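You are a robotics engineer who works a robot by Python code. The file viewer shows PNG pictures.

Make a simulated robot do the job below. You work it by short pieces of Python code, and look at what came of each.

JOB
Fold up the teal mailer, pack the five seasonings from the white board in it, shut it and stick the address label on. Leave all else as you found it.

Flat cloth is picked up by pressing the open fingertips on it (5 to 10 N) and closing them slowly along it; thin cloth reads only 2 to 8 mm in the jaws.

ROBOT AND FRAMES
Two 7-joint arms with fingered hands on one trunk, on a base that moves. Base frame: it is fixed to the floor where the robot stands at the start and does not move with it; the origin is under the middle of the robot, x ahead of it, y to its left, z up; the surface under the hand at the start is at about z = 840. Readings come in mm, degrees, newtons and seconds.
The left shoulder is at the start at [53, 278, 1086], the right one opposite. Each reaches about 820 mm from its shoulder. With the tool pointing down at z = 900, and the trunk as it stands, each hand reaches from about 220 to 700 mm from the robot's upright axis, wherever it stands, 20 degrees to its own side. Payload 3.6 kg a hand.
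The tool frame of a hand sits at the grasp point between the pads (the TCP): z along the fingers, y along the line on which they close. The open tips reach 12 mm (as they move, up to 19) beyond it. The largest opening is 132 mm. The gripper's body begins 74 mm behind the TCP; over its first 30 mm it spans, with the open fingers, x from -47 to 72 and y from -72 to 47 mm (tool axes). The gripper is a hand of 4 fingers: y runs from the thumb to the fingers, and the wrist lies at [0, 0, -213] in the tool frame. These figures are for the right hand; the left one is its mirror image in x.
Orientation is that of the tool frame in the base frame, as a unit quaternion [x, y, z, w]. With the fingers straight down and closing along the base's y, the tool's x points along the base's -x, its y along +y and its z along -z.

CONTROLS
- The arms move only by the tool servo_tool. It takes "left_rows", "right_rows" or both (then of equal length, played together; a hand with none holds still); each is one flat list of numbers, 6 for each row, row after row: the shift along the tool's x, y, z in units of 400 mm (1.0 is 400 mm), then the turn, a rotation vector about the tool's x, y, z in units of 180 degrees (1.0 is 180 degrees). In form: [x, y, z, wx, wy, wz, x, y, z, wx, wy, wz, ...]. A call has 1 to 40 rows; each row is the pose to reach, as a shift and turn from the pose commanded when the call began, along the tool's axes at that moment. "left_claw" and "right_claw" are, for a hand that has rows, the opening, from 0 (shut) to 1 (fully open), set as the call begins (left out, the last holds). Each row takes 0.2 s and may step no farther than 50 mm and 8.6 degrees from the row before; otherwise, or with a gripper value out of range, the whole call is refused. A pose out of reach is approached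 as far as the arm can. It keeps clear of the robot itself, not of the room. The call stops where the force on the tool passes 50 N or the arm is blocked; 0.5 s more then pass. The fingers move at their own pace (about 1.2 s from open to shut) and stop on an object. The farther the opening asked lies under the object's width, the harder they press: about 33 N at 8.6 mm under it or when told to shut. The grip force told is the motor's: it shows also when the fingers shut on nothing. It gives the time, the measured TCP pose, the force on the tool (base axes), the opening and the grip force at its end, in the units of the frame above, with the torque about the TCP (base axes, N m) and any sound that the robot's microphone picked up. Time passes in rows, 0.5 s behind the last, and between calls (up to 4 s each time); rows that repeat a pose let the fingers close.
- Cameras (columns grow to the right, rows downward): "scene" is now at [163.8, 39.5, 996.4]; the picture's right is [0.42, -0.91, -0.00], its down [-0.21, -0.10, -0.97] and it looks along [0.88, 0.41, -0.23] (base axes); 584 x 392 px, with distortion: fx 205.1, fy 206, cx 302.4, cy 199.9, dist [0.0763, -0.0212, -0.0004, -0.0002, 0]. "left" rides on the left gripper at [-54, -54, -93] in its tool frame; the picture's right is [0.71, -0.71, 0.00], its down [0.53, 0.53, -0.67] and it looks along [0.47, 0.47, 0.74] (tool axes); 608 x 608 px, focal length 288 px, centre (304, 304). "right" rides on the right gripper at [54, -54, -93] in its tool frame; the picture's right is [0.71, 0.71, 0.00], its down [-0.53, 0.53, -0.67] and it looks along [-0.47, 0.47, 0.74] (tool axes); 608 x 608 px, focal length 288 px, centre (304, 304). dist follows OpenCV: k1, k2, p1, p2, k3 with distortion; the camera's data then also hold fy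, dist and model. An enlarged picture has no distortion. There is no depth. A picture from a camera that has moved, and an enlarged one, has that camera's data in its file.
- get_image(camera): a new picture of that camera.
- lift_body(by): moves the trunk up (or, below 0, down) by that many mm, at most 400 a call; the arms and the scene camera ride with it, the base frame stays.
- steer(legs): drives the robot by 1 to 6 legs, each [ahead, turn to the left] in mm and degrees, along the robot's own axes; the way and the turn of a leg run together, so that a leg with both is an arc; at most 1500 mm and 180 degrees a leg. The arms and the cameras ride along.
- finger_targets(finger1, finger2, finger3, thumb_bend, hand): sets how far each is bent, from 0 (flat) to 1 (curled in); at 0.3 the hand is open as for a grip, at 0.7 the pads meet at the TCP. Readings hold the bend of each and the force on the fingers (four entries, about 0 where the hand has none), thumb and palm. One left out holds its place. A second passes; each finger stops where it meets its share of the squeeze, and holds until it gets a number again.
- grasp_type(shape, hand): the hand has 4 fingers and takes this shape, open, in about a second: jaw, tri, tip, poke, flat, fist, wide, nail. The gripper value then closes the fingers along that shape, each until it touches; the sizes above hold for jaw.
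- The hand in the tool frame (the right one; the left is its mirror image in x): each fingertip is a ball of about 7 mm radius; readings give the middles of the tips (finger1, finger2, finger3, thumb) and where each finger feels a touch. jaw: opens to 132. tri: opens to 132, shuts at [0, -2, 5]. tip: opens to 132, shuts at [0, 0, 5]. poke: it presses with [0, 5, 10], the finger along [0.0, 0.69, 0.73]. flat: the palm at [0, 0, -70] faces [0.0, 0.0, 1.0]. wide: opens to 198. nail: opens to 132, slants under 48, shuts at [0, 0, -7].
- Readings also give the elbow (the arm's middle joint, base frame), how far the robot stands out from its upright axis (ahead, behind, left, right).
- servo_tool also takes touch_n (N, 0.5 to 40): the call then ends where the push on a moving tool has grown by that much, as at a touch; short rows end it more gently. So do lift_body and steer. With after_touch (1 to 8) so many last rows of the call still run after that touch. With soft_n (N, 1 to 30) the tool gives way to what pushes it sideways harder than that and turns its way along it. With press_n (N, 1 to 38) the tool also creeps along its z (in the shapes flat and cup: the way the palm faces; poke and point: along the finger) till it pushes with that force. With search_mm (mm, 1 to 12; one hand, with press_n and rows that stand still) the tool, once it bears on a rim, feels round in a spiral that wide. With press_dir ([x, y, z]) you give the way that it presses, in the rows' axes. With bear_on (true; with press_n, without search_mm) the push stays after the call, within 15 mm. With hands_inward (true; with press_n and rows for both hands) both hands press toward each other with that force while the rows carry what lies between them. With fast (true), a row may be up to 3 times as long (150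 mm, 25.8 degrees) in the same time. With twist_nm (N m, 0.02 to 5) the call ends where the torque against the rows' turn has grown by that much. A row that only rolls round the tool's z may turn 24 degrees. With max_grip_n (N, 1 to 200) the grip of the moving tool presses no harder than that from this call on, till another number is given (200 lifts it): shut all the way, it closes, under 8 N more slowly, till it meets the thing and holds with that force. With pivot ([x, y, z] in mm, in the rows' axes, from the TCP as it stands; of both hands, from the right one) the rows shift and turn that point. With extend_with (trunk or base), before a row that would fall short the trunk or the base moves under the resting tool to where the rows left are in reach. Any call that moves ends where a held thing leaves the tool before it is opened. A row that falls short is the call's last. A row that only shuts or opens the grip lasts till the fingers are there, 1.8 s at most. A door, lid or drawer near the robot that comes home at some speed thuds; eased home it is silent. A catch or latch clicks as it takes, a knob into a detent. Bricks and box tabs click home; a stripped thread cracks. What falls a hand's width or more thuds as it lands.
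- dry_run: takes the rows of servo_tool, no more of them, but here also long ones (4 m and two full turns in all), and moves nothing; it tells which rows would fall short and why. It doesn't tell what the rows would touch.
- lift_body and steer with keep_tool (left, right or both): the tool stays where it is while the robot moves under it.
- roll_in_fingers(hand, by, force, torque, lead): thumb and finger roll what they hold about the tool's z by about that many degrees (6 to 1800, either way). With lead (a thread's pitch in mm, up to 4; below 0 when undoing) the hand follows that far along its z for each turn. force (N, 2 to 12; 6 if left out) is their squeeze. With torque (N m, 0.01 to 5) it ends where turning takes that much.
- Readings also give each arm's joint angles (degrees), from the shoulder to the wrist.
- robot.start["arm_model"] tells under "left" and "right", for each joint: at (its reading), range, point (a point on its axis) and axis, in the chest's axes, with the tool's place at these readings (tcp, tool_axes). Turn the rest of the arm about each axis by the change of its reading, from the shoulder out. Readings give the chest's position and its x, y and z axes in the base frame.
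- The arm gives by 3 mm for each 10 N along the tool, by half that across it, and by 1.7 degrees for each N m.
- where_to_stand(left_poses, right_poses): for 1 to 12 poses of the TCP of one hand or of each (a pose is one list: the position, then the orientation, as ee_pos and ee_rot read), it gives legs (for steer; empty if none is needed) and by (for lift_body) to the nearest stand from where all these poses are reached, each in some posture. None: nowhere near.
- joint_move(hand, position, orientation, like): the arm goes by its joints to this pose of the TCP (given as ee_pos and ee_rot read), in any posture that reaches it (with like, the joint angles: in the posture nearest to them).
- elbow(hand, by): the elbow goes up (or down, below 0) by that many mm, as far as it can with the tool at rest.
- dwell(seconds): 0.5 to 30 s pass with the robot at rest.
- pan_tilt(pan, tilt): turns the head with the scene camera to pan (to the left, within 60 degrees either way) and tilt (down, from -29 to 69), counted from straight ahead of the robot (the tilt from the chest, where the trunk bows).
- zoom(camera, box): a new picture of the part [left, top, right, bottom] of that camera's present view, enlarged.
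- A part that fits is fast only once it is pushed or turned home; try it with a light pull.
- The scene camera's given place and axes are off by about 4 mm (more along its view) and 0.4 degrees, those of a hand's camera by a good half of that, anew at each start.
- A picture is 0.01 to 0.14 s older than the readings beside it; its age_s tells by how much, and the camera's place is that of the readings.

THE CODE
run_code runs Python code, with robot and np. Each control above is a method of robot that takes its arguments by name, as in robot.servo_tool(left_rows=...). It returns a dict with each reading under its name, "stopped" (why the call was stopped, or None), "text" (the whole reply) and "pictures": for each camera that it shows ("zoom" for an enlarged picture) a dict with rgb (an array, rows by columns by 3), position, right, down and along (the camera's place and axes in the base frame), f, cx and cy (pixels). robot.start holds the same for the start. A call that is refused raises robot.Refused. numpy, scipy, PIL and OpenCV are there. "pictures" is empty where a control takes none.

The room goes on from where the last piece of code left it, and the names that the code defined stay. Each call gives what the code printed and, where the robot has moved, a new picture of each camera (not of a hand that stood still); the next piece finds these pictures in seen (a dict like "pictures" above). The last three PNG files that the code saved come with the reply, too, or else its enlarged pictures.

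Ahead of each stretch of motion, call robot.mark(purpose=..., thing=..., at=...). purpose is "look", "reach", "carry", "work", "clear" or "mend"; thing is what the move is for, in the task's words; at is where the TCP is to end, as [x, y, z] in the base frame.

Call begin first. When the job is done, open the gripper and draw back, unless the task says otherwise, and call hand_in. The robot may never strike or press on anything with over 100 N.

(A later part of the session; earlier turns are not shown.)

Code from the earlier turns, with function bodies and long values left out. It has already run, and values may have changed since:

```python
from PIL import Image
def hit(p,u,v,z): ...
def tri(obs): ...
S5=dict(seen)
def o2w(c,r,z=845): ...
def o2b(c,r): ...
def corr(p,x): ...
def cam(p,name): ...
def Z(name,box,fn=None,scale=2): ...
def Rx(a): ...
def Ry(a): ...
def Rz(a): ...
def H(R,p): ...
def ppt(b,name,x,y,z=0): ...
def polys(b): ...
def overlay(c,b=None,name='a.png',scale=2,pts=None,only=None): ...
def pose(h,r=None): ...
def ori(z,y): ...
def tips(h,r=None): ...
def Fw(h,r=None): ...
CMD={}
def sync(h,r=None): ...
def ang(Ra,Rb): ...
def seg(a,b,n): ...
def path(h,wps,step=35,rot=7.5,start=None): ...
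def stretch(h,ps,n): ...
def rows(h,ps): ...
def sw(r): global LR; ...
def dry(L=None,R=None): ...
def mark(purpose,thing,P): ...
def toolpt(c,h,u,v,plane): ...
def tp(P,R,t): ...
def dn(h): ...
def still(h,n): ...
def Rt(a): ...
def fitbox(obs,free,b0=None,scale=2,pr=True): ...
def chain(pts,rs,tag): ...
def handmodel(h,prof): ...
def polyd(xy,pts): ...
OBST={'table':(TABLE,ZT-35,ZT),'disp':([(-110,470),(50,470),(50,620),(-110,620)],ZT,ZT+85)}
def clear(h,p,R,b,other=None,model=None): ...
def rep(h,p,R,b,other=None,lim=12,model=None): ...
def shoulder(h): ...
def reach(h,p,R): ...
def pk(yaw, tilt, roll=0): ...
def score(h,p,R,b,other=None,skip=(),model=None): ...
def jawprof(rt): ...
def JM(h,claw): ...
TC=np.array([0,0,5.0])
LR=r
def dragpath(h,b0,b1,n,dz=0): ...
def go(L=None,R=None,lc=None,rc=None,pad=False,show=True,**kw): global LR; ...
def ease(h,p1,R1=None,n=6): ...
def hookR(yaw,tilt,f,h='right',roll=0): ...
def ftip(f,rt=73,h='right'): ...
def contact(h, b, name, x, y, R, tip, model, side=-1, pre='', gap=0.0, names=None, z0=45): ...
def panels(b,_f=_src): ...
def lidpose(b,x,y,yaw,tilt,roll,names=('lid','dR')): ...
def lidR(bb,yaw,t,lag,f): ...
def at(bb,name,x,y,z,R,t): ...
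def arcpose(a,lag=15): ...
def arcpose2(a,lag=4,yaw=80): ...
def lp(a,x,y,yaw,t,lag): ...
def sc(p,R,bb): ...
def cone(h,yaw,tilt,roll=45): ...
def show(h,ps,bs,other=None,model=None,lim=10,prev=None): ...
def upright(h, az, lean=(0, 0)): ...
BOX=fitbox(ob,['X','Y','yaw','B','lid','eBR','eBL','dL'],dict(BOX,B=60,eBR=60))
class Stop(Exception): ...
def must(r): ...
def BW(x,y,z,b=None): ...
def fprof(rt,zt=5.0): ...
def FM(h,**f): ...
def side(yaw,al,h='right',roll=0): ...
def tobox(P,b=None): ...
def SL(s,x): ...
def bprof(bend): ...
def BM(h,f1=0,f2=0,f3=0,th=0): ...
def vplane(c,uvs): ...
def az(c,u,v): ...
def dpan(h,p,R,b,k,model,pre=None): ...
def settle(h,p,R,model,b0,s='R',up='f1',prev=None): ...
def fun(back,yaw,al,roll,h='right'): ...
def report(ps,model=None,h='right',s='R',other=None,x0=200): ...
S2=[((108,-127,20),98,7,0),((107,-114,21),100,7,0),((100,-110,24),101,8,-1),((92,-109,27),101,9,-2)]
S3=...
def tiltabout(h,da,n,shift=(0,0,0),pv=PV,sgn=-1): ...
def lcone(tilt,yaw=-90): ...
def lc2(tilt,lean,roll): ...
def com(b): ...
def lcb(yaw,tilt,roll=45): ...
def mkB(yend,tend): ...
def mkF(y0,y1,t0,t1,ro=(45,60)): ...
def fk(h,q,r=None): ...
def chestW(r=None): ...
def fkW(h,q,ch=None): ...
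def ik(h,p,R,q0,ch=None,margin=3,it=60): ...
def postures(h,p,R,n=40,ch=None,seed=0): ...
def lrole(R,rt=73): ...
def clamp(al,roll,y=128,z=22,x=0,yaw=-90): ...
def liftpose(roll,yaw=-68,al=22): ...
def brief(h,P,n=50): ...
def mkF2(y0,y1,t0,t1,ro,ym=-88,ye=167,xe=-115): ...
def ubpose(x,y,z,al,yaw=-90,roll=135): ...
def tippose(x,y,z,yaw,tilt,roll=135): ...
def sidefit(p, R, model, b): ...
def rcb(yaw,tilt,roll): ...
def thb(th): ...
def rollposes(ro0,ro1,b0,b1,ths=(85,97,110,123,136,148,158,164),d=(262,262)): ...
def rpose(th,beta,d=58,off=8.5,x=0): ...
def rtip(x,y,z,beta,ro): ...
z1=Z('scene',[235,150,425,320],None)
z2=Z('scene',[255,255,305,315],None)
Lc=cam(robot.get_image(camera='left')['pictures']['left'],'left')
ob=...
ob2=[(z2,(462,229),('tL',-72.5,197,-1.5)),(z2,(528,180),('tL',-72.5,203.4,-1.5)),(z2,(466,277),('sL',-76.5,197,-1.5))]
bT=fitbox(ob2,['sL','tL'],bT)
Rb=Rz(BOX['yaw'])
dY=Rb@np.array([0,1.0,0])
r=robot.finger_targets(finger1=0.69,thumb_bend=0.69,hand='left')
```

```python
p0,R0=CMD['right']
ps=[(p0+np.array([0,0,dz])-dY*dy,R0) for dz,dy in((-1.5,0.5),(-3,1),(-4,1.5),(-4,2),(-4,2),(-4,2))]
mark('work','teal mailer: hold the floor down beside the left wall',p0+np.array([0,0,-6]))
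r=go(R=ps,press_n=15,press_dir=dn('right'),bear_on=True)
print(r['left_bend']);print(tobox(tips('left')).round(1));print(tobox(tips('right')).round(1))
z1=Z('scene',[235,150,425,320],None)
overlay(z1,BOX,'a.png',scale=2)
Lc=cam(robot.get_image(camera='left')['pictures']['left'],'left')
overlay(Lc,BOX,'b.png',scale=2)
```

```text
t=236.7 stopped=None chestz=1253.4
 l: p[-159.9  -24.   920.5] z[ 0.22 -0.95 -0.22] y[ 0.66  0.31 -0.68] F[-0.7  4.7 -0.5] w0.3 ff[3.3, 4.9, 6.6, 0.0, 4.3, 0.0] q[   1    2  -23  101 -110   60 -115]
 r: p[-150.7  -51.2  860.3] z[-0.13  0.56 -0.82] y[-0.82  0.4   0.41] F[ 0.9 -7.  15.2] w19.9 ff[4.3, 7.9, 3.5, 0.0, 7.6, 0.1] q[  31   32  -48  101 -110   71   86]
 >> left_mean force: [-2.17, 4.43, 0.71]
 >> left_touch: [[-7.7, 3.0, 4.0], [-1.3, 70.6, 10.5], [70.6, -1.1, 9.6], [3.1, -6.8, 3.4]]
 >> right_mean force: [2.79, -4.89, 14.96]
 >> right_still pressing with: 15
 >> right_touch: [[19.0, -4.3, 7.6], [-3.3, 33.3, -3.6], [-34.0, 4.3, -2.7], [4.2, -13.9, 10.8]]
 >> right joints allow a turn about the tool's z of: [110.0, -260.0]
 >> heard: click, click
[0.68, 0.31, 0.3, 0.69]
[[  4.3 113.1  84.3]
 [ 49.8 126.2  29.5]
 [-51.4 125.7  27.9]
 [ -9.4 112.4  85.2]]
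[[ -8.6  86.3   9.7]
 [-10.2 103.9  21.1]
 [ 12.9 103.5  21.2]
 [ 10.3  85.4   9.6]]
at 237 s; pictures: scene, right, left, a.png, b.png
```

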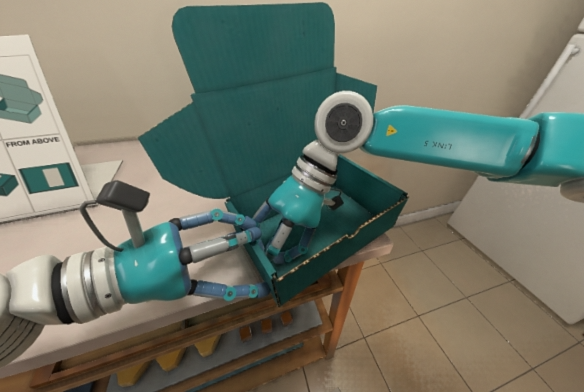

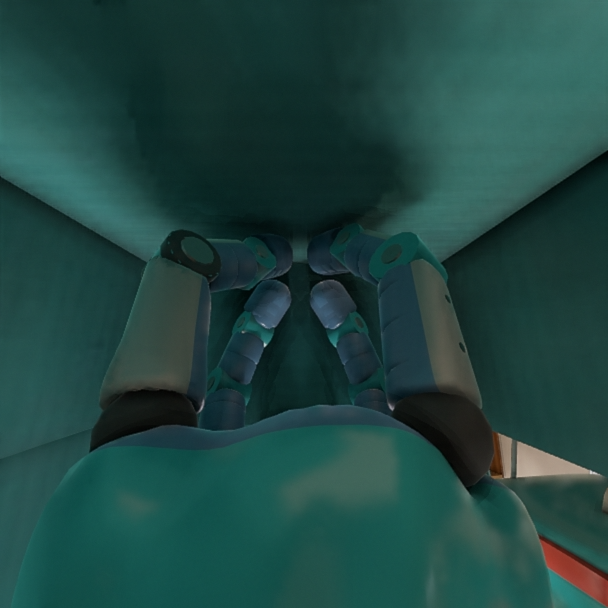

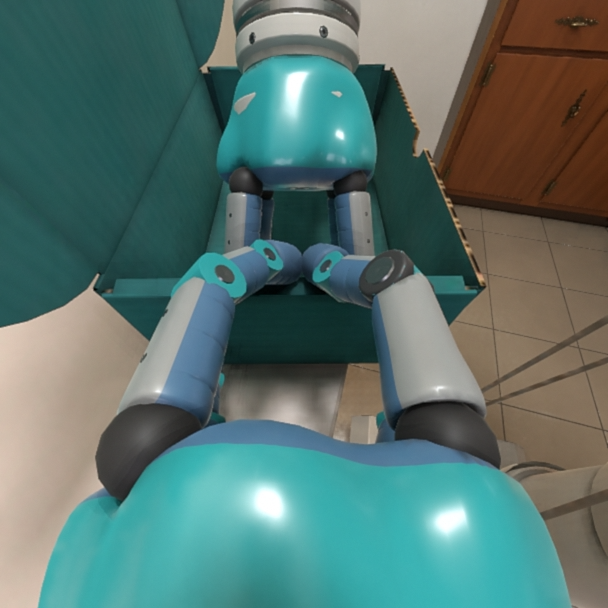

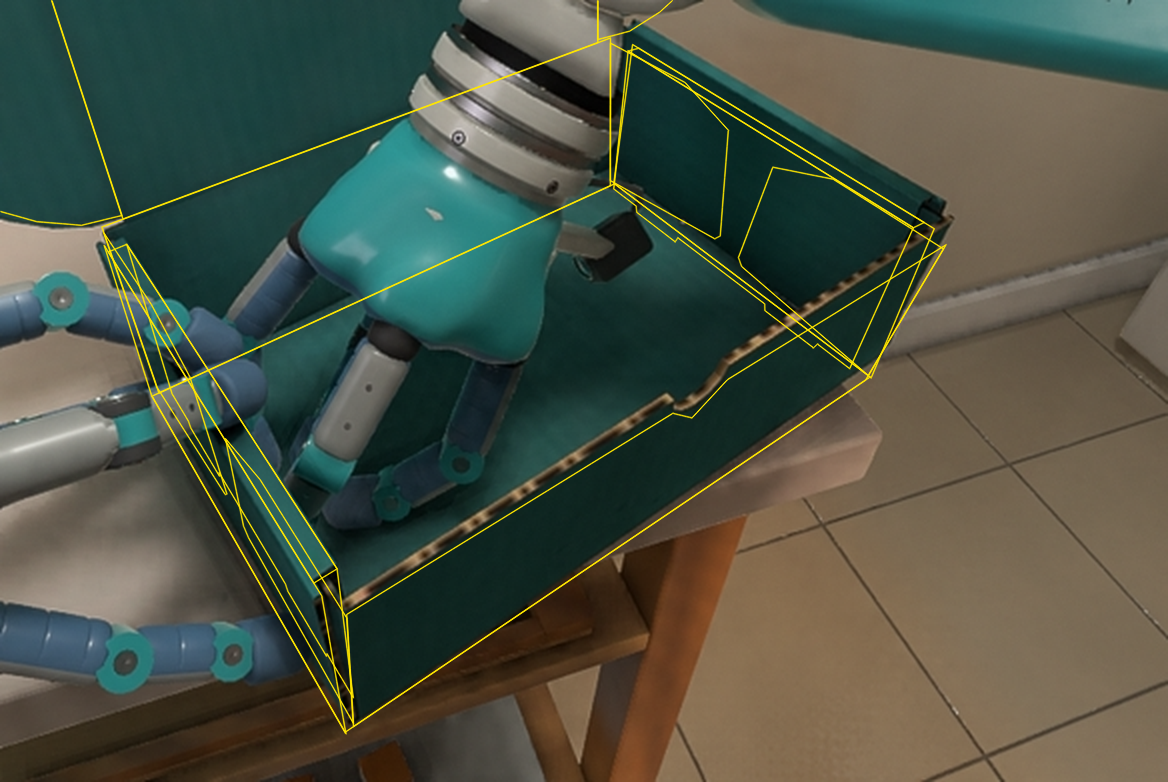

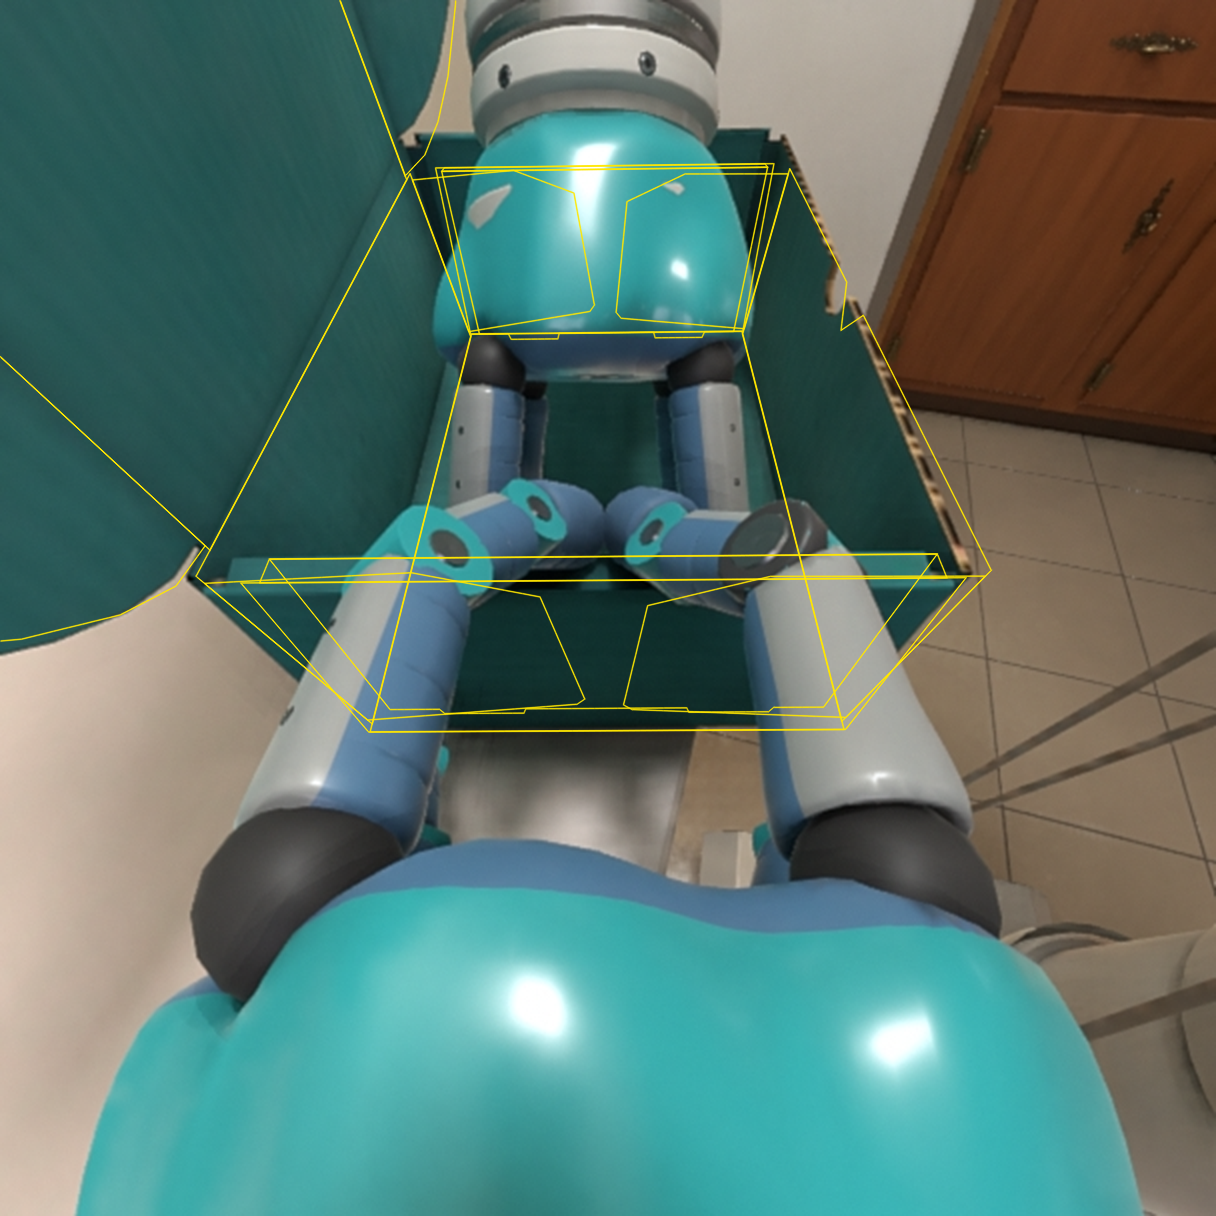

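```python
for n in ['S0','S1','S2','S3','S4','S5','pA','pB','pC','pS','pS5']:
    v=globals()[n]
    if isinstance(v,dict) and 'rgb' in v: print(n,v['rgb'].shape,np.round(v['position']),np.round(v['along'],2),round(v['f']))
    elif isinstance(v,dict): print(n,list(v)[:6])
print(list(robot.start['pictures']))
def sheet(ns,fn):
    ims=[Image.fromarray(globals()[n]['rgb']).resize((584,392)) for n in ns]
    W_=Image.new('RGB',(584*2,392*((len(ims)+1)//2)))
    for i,im in enumerate(ims): W_.paste(im,(584*(i%2),392*(i//2)))
    W_.save(fn)
sheet([n for n in ['S0','S1','S2','pA','pB','pC'] if 'rgb' in globals()[n]],'a.png')
```

```text
S0 ['scene', 'right', 'left']
S1 ['scene', 'right', 'left']
S4 ['scene', 'right', 'left']
S5 ['scene', 'right', 'left']
pA (391, 584, 3) [160. -22. 951.] [ 0.72 -0.19 -0.67] 536
pB (391, 584, 3) [160. -22. 951.] [ 0.72 -0.19 -0.67] 490
pC (391, 584, 3) [160. -22. 951.] [ 0.72 -0.19 -0.67] 327
pS (391, 584, 3) [ 158.  -22. 1133.] [ 0.72 -0.19 -0.67] 429
pS5 (391, 584, 3) [ 236. -156. 1136.] [ 0.7   0.3  -0.65] 388
['scene', 'right', 'left']
at 237 s; pictures: a.png
```

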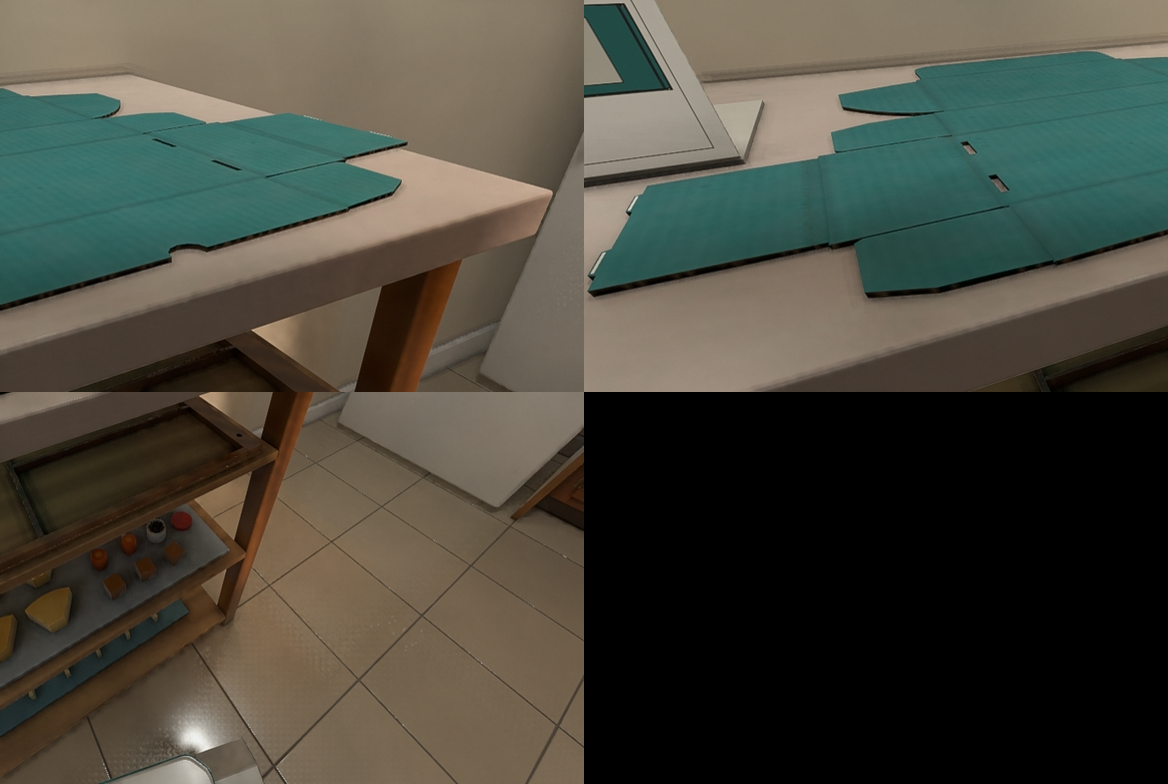

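```python
c0_=robot.start['pictures']['scene']
print({k:v for k,v in c0_.items() if k!='rgb'})
Image.fromarray(c0_['rgb']).resize((1460,980),Image.LANCZOS).save('a.png')
Image.fromarray(S5['scene']['rgb']).resize((1460,980),Image.LANCZOS).save('b.png')
Image.fromarray(robot.start['pictures']['left']['rgb']).resize((1216,1216),Image.LANCZOS).save('c.png')
```

```text
{'position': array([163.8,  39.5, 996.4]), 'right': array([ 0.4175, -0.9087, -0.0003]), 'down': array([-0.2121, -0.0971, -0.9724]), 'along': array([ 0.8836,  0.406 , -0.2332]), 'f': 205.1, 'cx': 302.4, 'cy': 199.9, 'fy': 206.0, 'dist': array([ 0.0763, -0.0212, -0.0004, -0.0002,  0.    ]), 'model': 'radial', 'age_s': 0.032}
at 237 s; pictures: a.png, b.png, c.png
```

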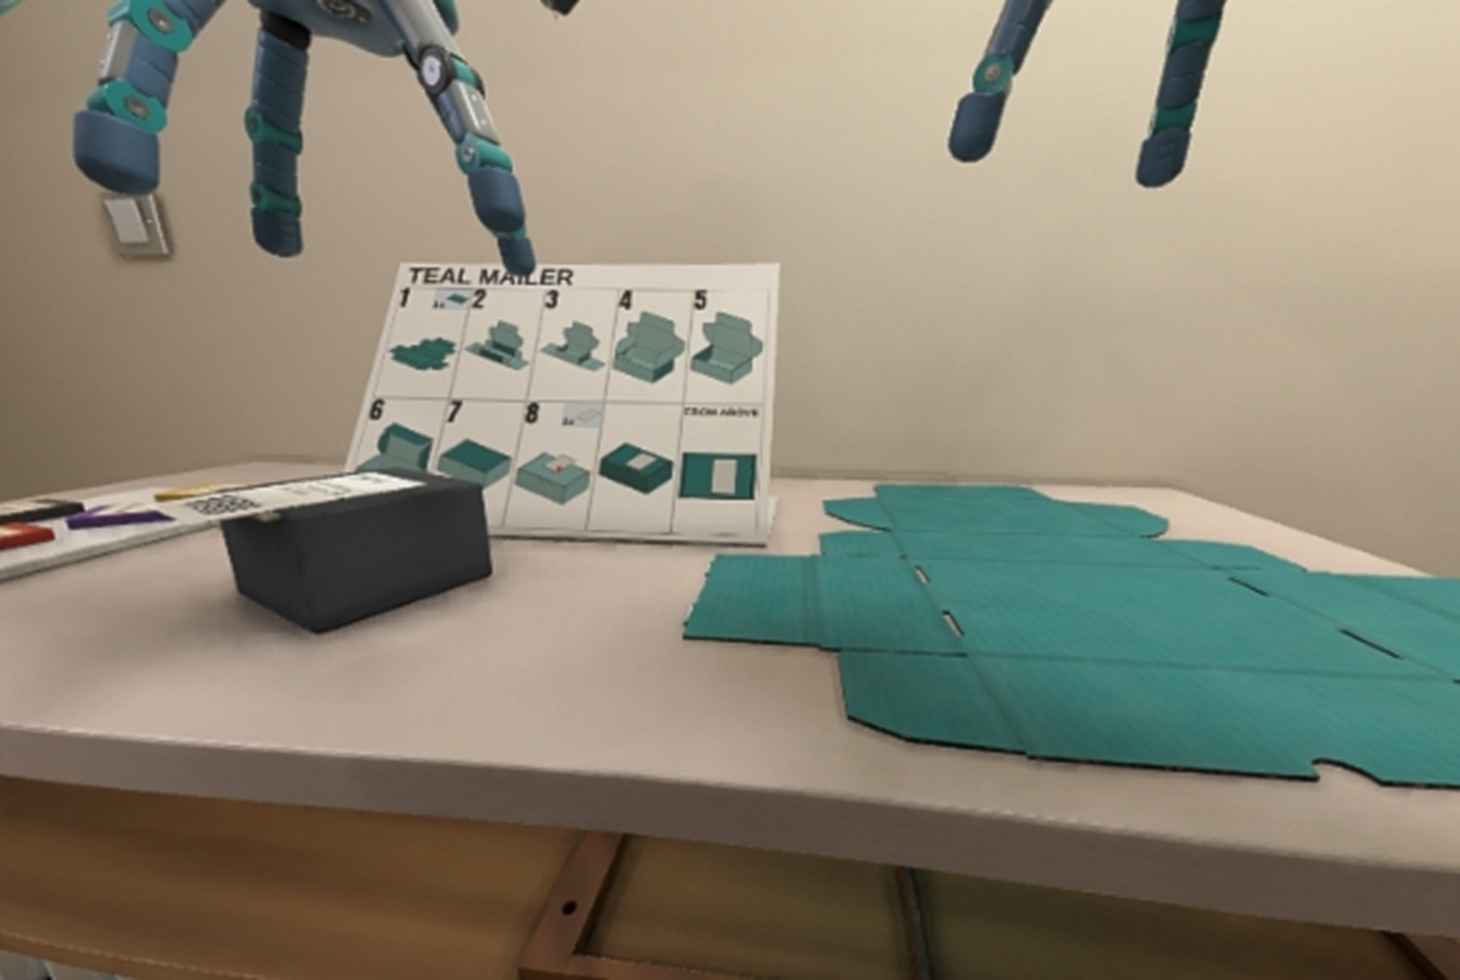

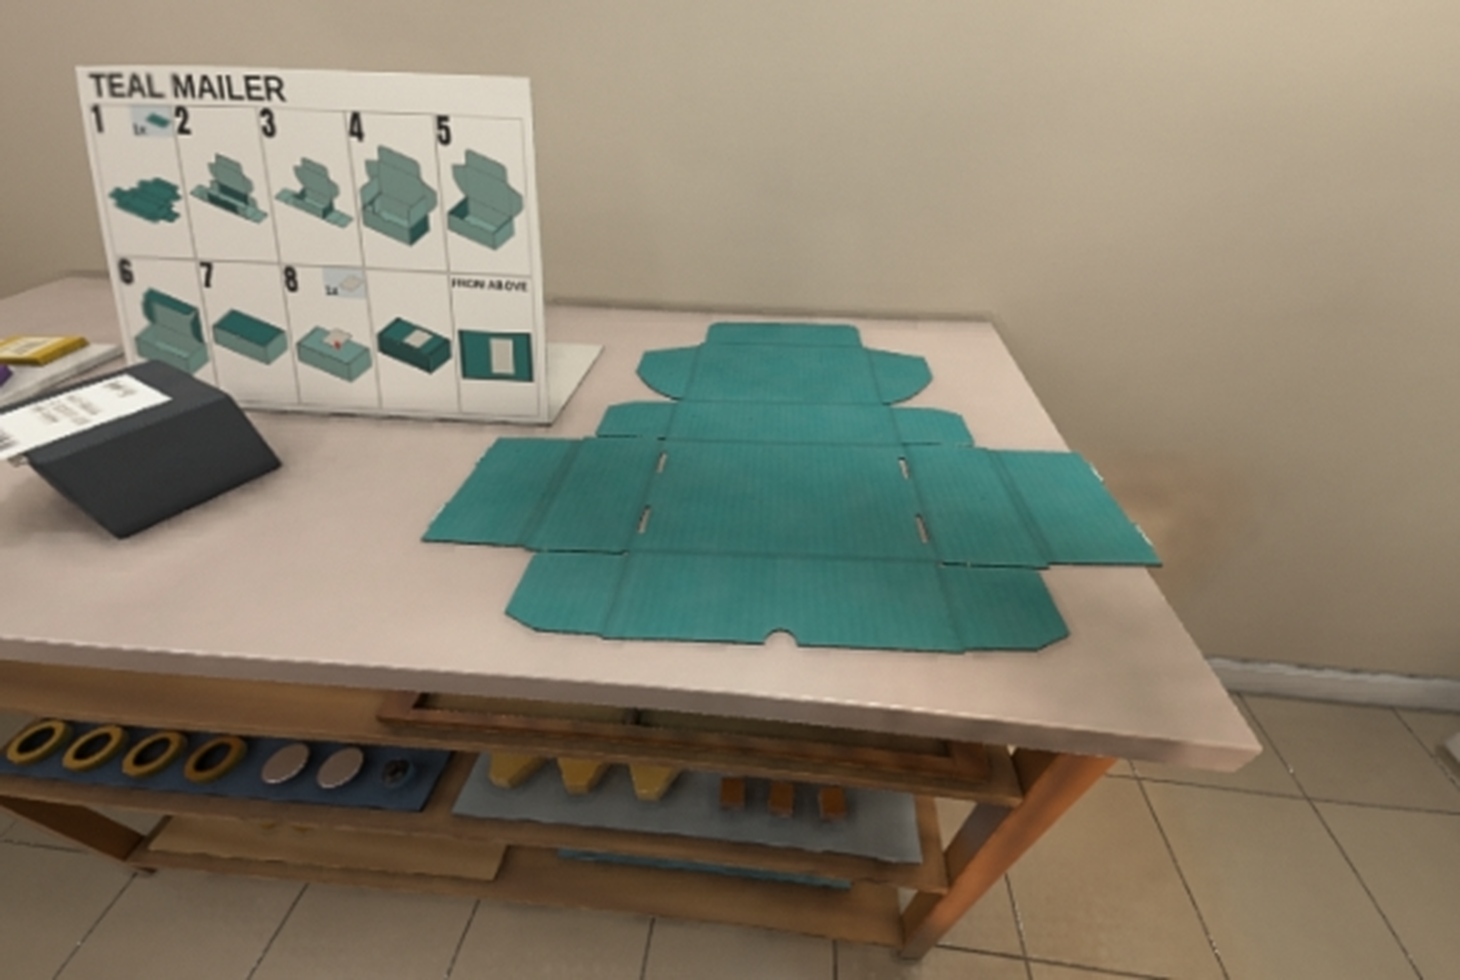

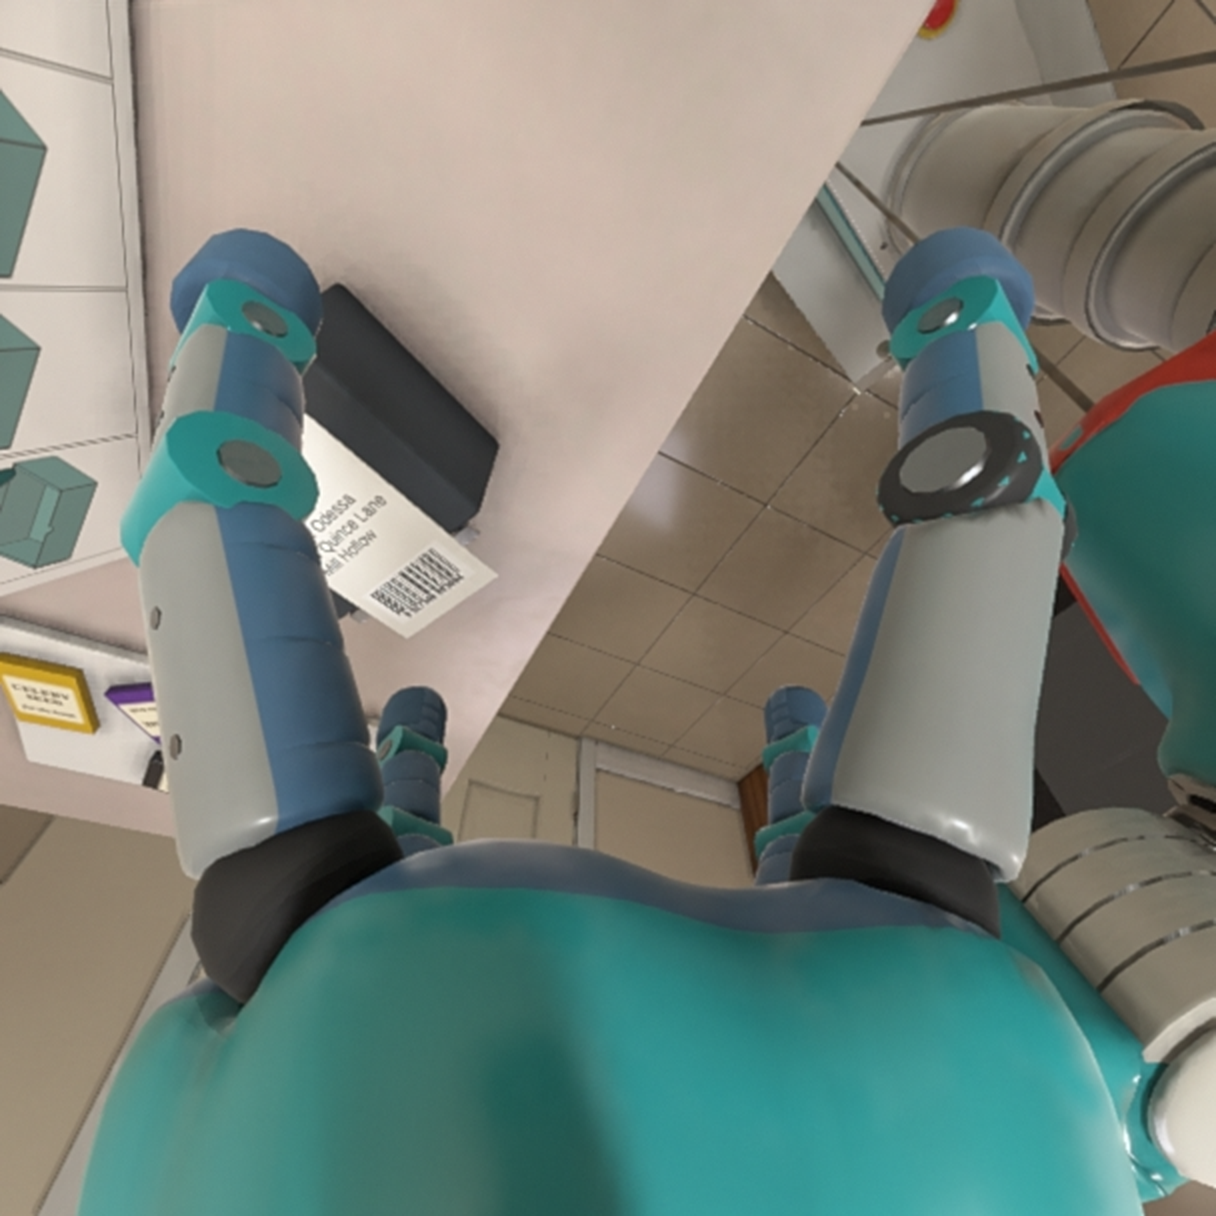

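```python
cs0=cam(robot.start['pictures']['scene'],'scene');cs5=cam(S5['scene'],'scene');cl0=cam(robot.start['pictures']['left'],'left')
k=2.5
print('disp FR bottom',hit(cs0,318/k,633/k,840).round(0),hit(cs5,120/k,538/k,840).round(0),hit(cl0,499/2,446/2,840).round(0))
print('disp BR bottom',hit(cs0,494/k,574/k,840).round(0),hit(cs5,282/k,464/k,840).round(0),hit(cl0,338/2,283/2,840).round(0))
print('disp FL bottom',hit(cs0,238/k,593/k,840).round(0))
print('disp BR top',tri([(cs0,481/k,487/k),(cs5,233/k,395/k)]))
print('label FR',tri([(cs0,190/k,523/k),(cl0,498/2,575/2)]))
print('label FL',tri([(cs0,148/k,506/k),(cl0,408/2,637/2)]))
print('label BR',tri([(cs0,424/k,485/k),(cs5,172/k,400/k)]))
print('card BR',hit(cs0,767/k,545/k,840).round(0),hit(cs5,549/k,425/k,840).round(0))
print('card TR',tri([(cs0,780/k,263/k),(cs5,529/k,77/k)]),'TL',tri([(cs0,400/k,263/k),(cs5,76/k,67/k)]))
print('yellow',hit(cl0,47/2,693/2,862).round(0),hit(cs0,190/k,492/k,862).round(0))
print('purple',hit(cs0,118/k,514/k,862).round(0),'red',hit(cs0,10/k,531/k,862).round(0),'black',hit(cs0,35/k,505/k,862).round(0))
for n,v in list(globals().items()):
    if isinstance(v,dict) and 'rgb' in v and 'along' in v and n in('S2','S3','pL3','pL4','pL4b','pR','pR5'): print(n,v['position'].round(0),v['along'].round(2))
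print(type(S2),type(S3))
```

```text
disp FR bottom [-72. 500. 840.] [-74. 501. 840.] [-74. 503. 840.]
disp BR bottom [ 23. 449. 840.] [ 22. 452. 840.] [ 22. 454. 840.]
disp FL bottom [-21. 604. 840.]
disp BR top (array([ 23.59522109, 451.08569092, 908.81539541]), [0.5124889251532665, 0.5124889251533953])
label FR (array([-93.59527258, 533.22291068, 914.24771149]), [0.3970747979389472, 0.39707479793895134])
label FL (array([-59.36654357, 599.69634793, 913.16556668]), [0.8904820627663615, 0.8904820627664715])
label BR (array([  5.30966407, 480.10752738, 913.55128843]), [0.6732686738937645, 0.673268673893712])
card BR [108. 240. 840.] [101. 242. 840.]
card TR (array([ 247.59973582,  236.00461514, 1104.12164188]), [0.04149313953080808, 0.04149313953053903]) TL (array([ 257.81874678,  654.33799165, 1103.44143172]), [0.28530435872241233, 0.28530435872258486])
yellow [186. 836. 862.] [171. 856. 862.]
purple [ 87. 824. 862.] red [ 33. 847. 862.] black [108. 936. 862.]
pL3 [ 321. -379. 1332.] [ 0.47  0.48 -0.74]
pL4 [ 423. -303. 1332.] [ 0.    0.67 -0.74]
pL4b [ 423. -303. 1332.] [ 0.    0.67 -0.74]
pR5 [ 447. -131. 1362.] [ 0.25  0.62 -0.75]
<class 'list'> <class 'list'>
at 237 s; pictures: none, as the robot has not moved
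```

```python
OBST['disp']=([(-97,532),(-73,499),(24,449),(77,556),(-21,606),(-59,603)],840.0,917.0)
sync('left');print(tobox(CMD['left'][0]),LR['left_contact_force'])
def lp_(x,y,z,yaw,tilt,roll=135):
    R=lcb(yaw,tilt,roll);return tp(BW(x,y,z),R,TC),R
w=[lp_(-1,118,88,-90,78),lp_(4,140,100,-89,78),lp_(18,175,122,-86,78,133),lp_(45,205,145,-82,78,131)]
ps=path('left',w,step=48,rot=8.4);dry(L=ps)
mark('clear','teal mailer: left wall',ps[-1][0])
r=go(L=ps)
print(r['left_bend'],tobox(tips('right')).round(1))
z1=Z('scene',[120,0,430,320],None)
overlay(z1,BOX,'a.png',scale=2)
Lc=cam(robot.get_image(camera='left')['pictures']['left'],'left')
overlay(Lc,BOX,'b.png',scale=2)
```

```text
[ -1.87564508 118.83471255  78.92694635] [-2.3, 4.2, -0.5]
every row is in reach
left fingertips at the last pose, as now bent (base frame): [[423.0, -18.0, 993.0], [451.0, 22.0, 939.0], [375.0, -46.0, 933.0], [412.0, -28.0, 992.0]]
t=237.9 stopped=stopped in row 4 (left hand): the held thing left the tool; the commanded pose is now the measured one chestz=1253.6
 l: p[-161.2   -3.6  940. ] z[ 0.24 -0.95 -0.19] y[ 0.65  0.3  -0.69] F[ 0.4  0.5 -0.1] w0.3 ff[0.0, 0.0, 0.0, 0.1, 0.0, 0.0] q[   0    4  -21  106 -108   61 -113]
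 r: p[-151.4  -50.   859.7] z[-0.13  0.57 -0.81] y[-0.82  0.4   0.41] F[ 1.2 -4.4 14.3] w19.9 ff[4.3, 5.2, 4.4, 0.1, 10.7, 0.0] q[  31   32  -48  101 -110   70   86]
 >> right_still pressing with: 15
 >> right_touch: [[17.2, -4.6, 10.6], [-4.0, 33.9, -3.2], [-33.9, 4.1, -3.8], [3.6, -16.6, 11.7]]
 >> left joints allow a turn about the tool's z of: [60.0, -100.0]
 >> stopped in row 4 (left hand): the held thing left the tool; the commanded pose is now the measured one
[0.69, 0.36, 0.36, 0.69] [[-10.7  86.4   8.2]
 [-11.9 106.7  20.4]
 [ 12.6 104.7  20.7]
 [ 11.7  86.    8.7]]
at 238 s; pictures: scene, left, a.png, b.png
```

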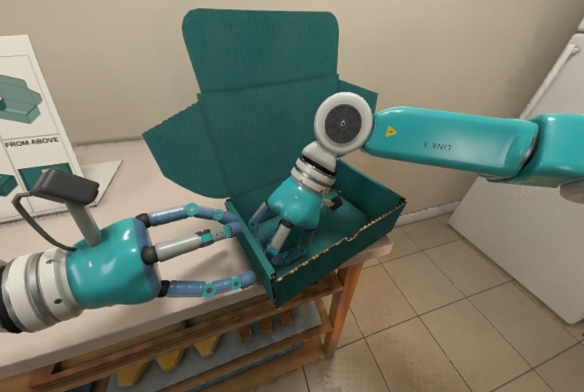

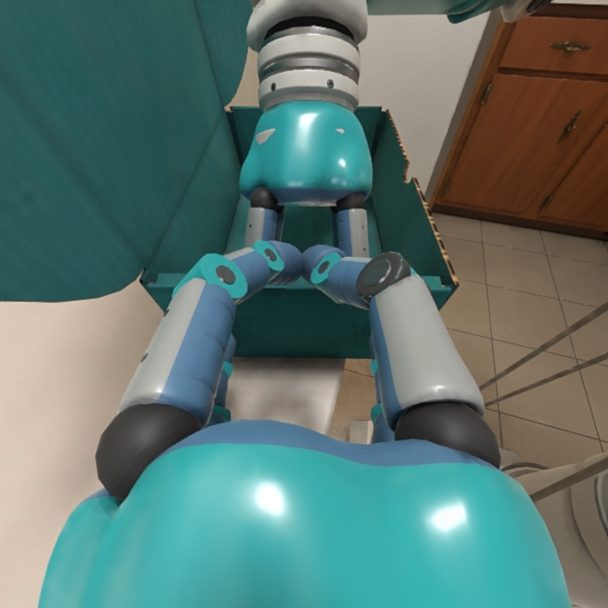

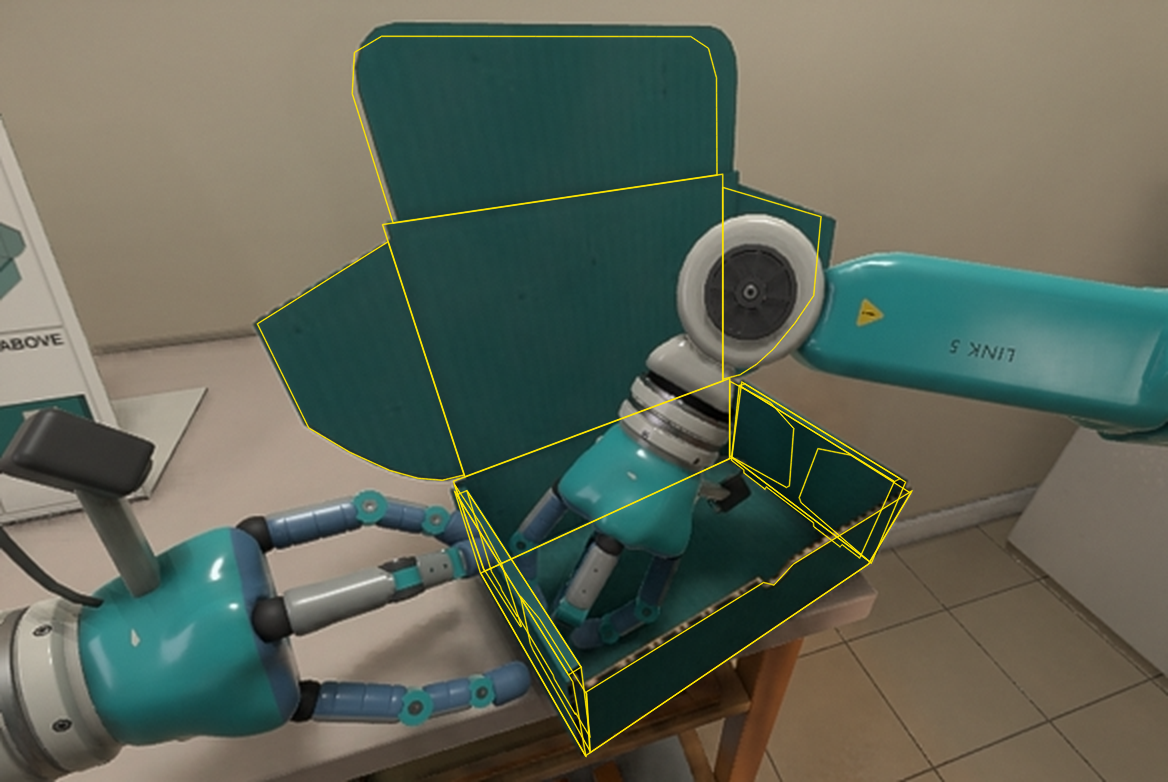

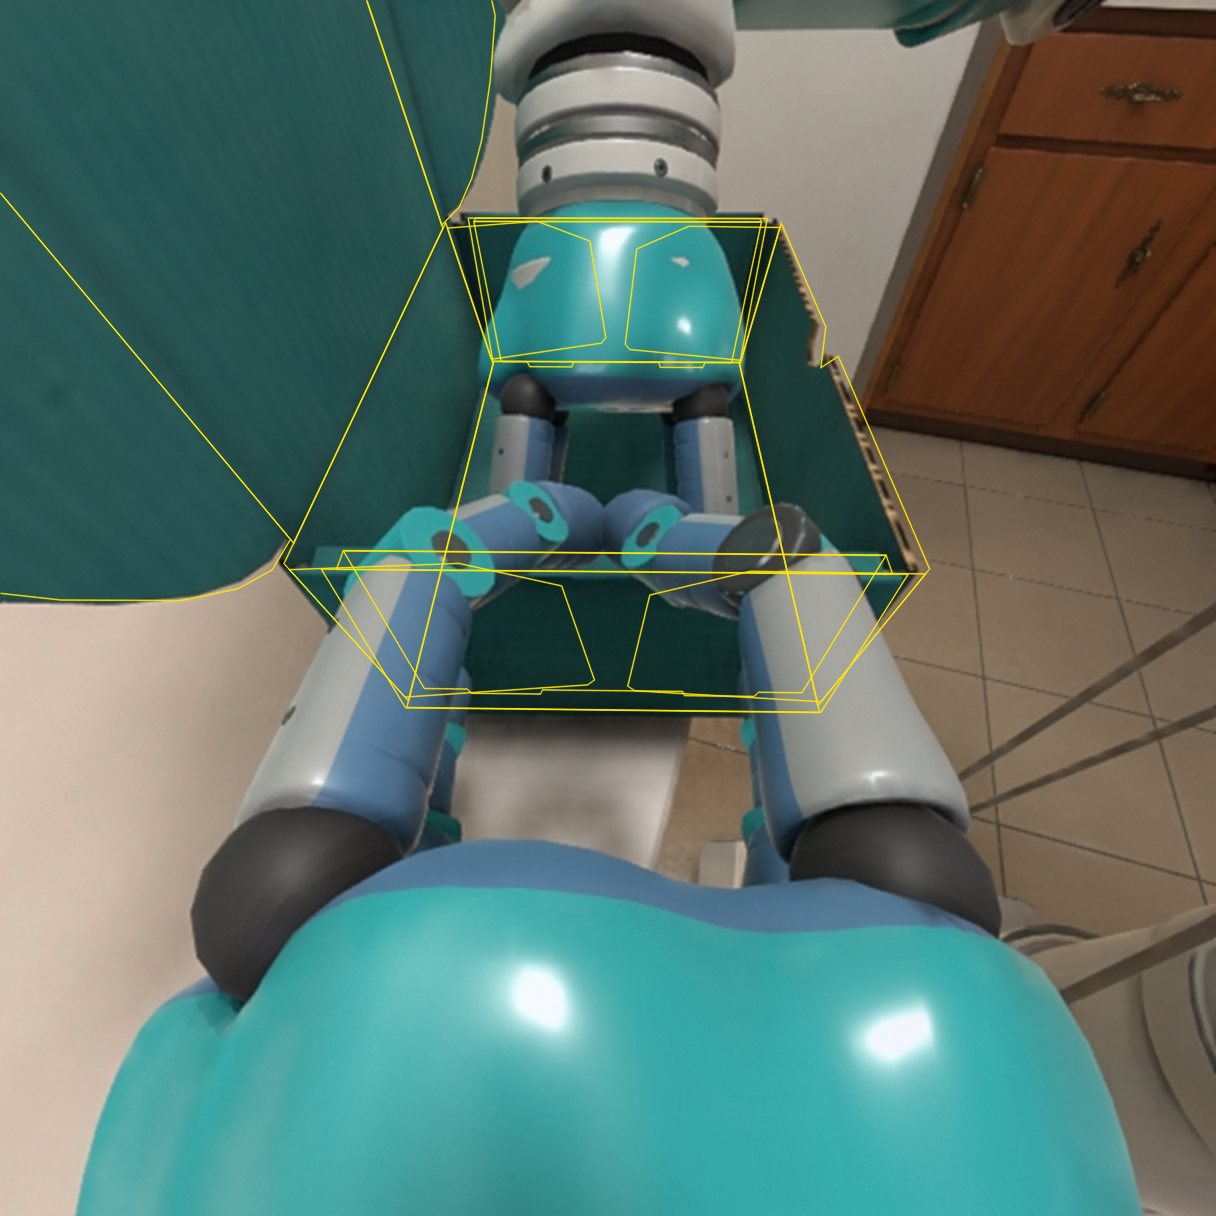

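```python
za=Z('scene',[130,70,260,210],'a.png');zb=Z('scene',[290,40,410,170],'b.png')
Image.fromarray(Lc['rgb']).resize((1216,1216),Image.LANCZOS).save('c.png')
```

```text
at 238 s; pictures: a.png, b.png, c.png
```

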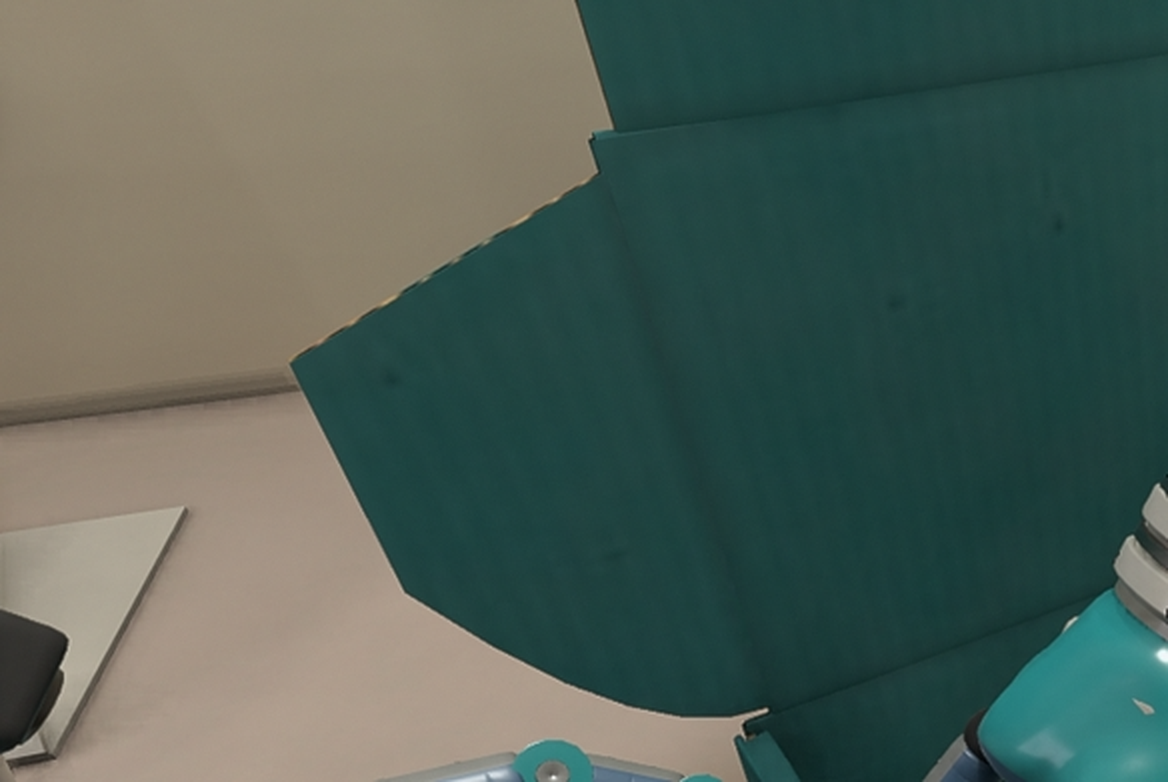

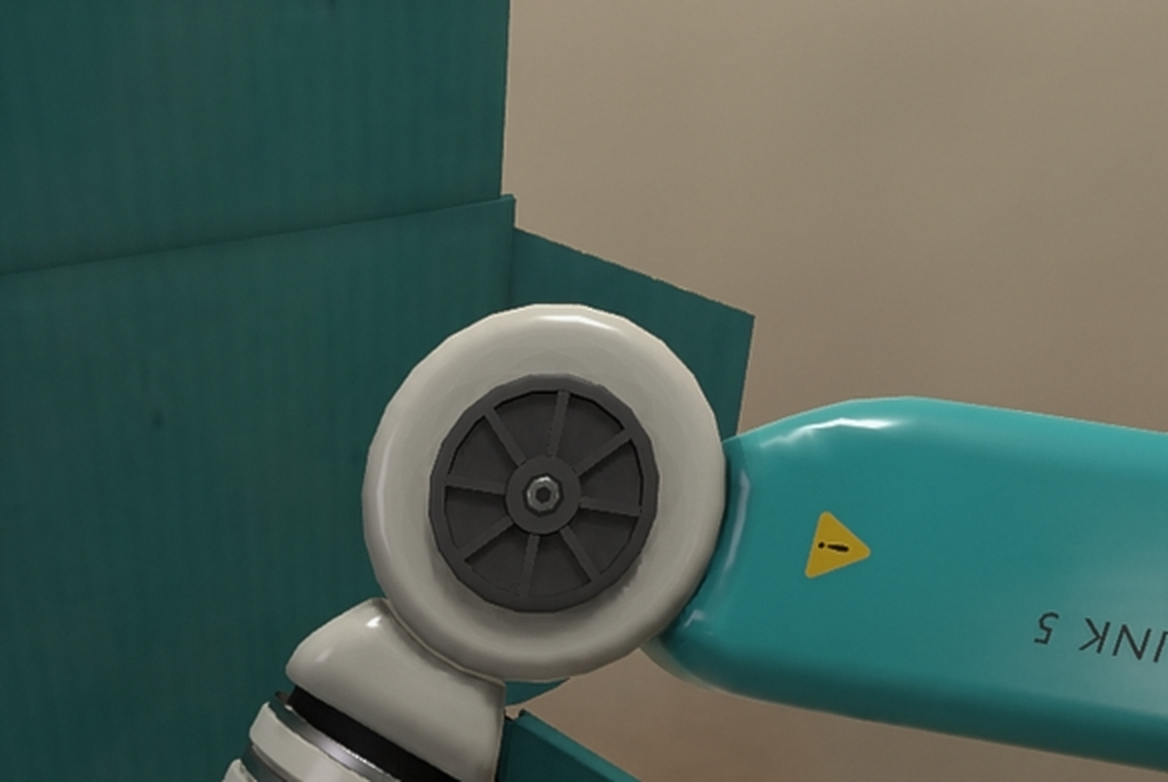

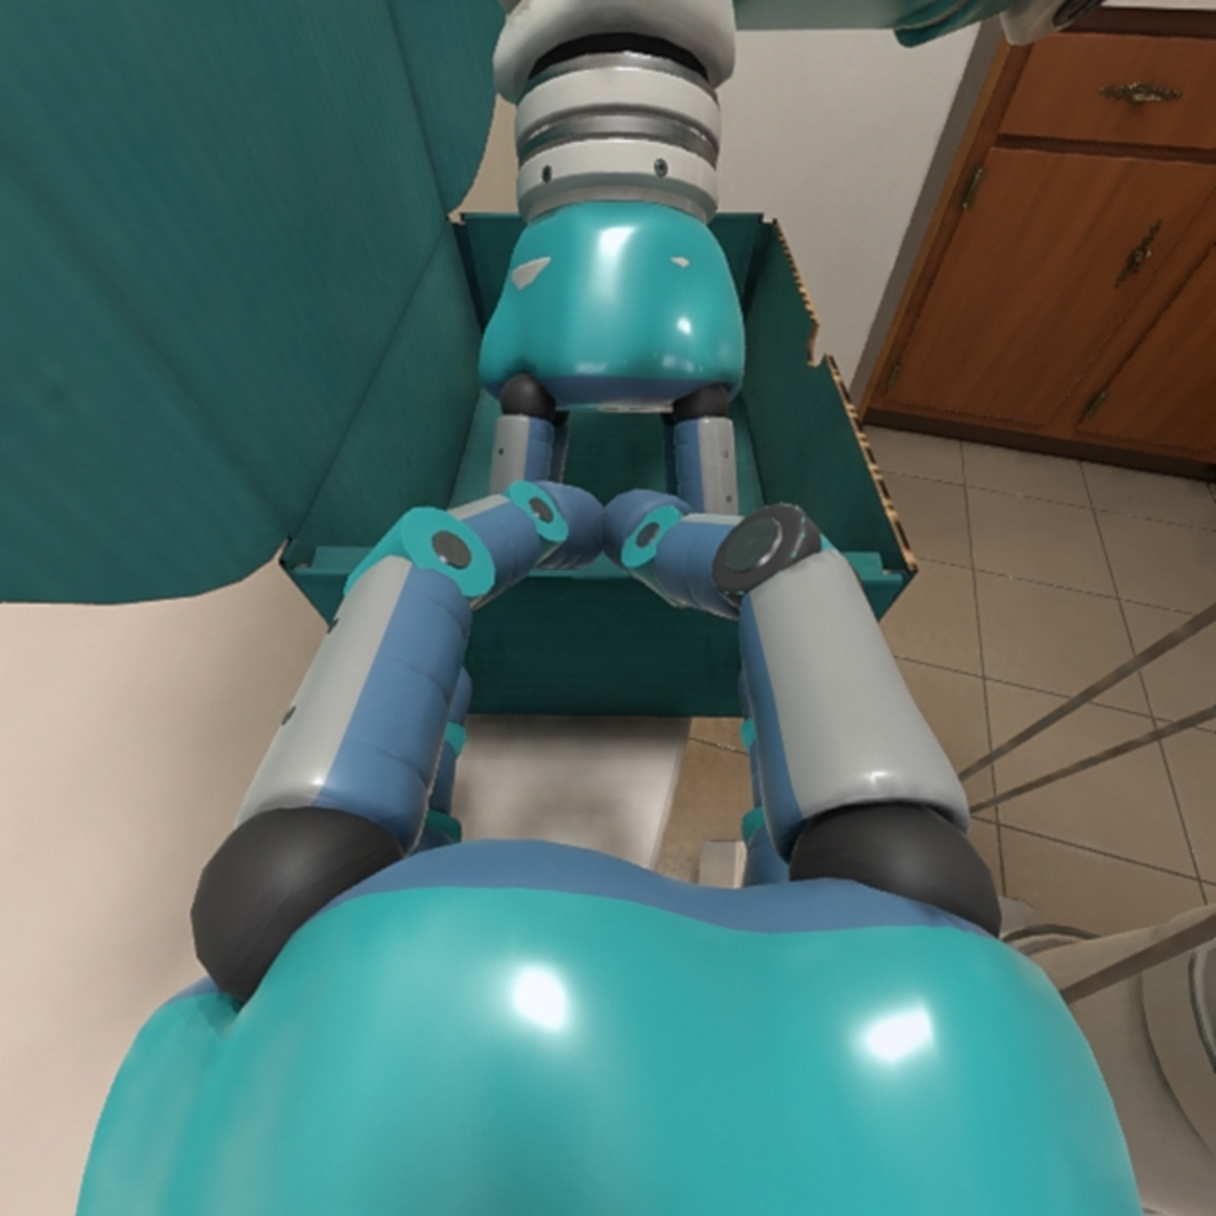

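```python
ob=[(za,(291,362),('dL',270,176.5,0)),(za,(405,592),('dL',217,176.5,0)),(za,(592,137),('lid',300.7,109,0)),(za,(745,726),('B',153.5,116.5,0)),
(zb,(514,197),('lid',300.7,-109,0)),(zb,(755,316),('dR',270,-176.5,0)),
(Lc,(912,568),('F',-153,116.5,0)),(Lc,(776,220),('F',-153,-116.5,0)),(Lc,(281,562),('B',153.5,116.5,0)),(Lc,(451,222),('B',153.5,-116.5,0)),(Lc,(830,356),('F',-153,11,0)),
(z1,(586,690),('F',-153,116.5,0)),(z1,(586,756),('base',-76,119.3,-1.5)),(z1,(910,490),('F',-153,-116.5,0)),(z1,(870,562),('base',-76,-119.3,-1.5))]
bT=fitbox(ob,['X','Y','yaw','F','B','lid','dL','dR'])
overlay(z1,bT,'a.png');overlay(Lc,bT,'b.png')
```

```text
{'X': -128.1, 'Y': -139.7, 'yaw': 13.0, 'F': 85.0, 'B': 84.6, 'lid': 1.4, 'dL': -1.4, 'dR': 35.6} res [ 4.  0.  4. -2.  3.  8. -2. -6. -4.  8. -6.  8.  4.  3.  0.  4.  8.  0. -1. -1.  0.  1. -5. -4. -4. -3. -2. -1. -3.  1.]
at 238 s; pictures: a.png, b.png
```

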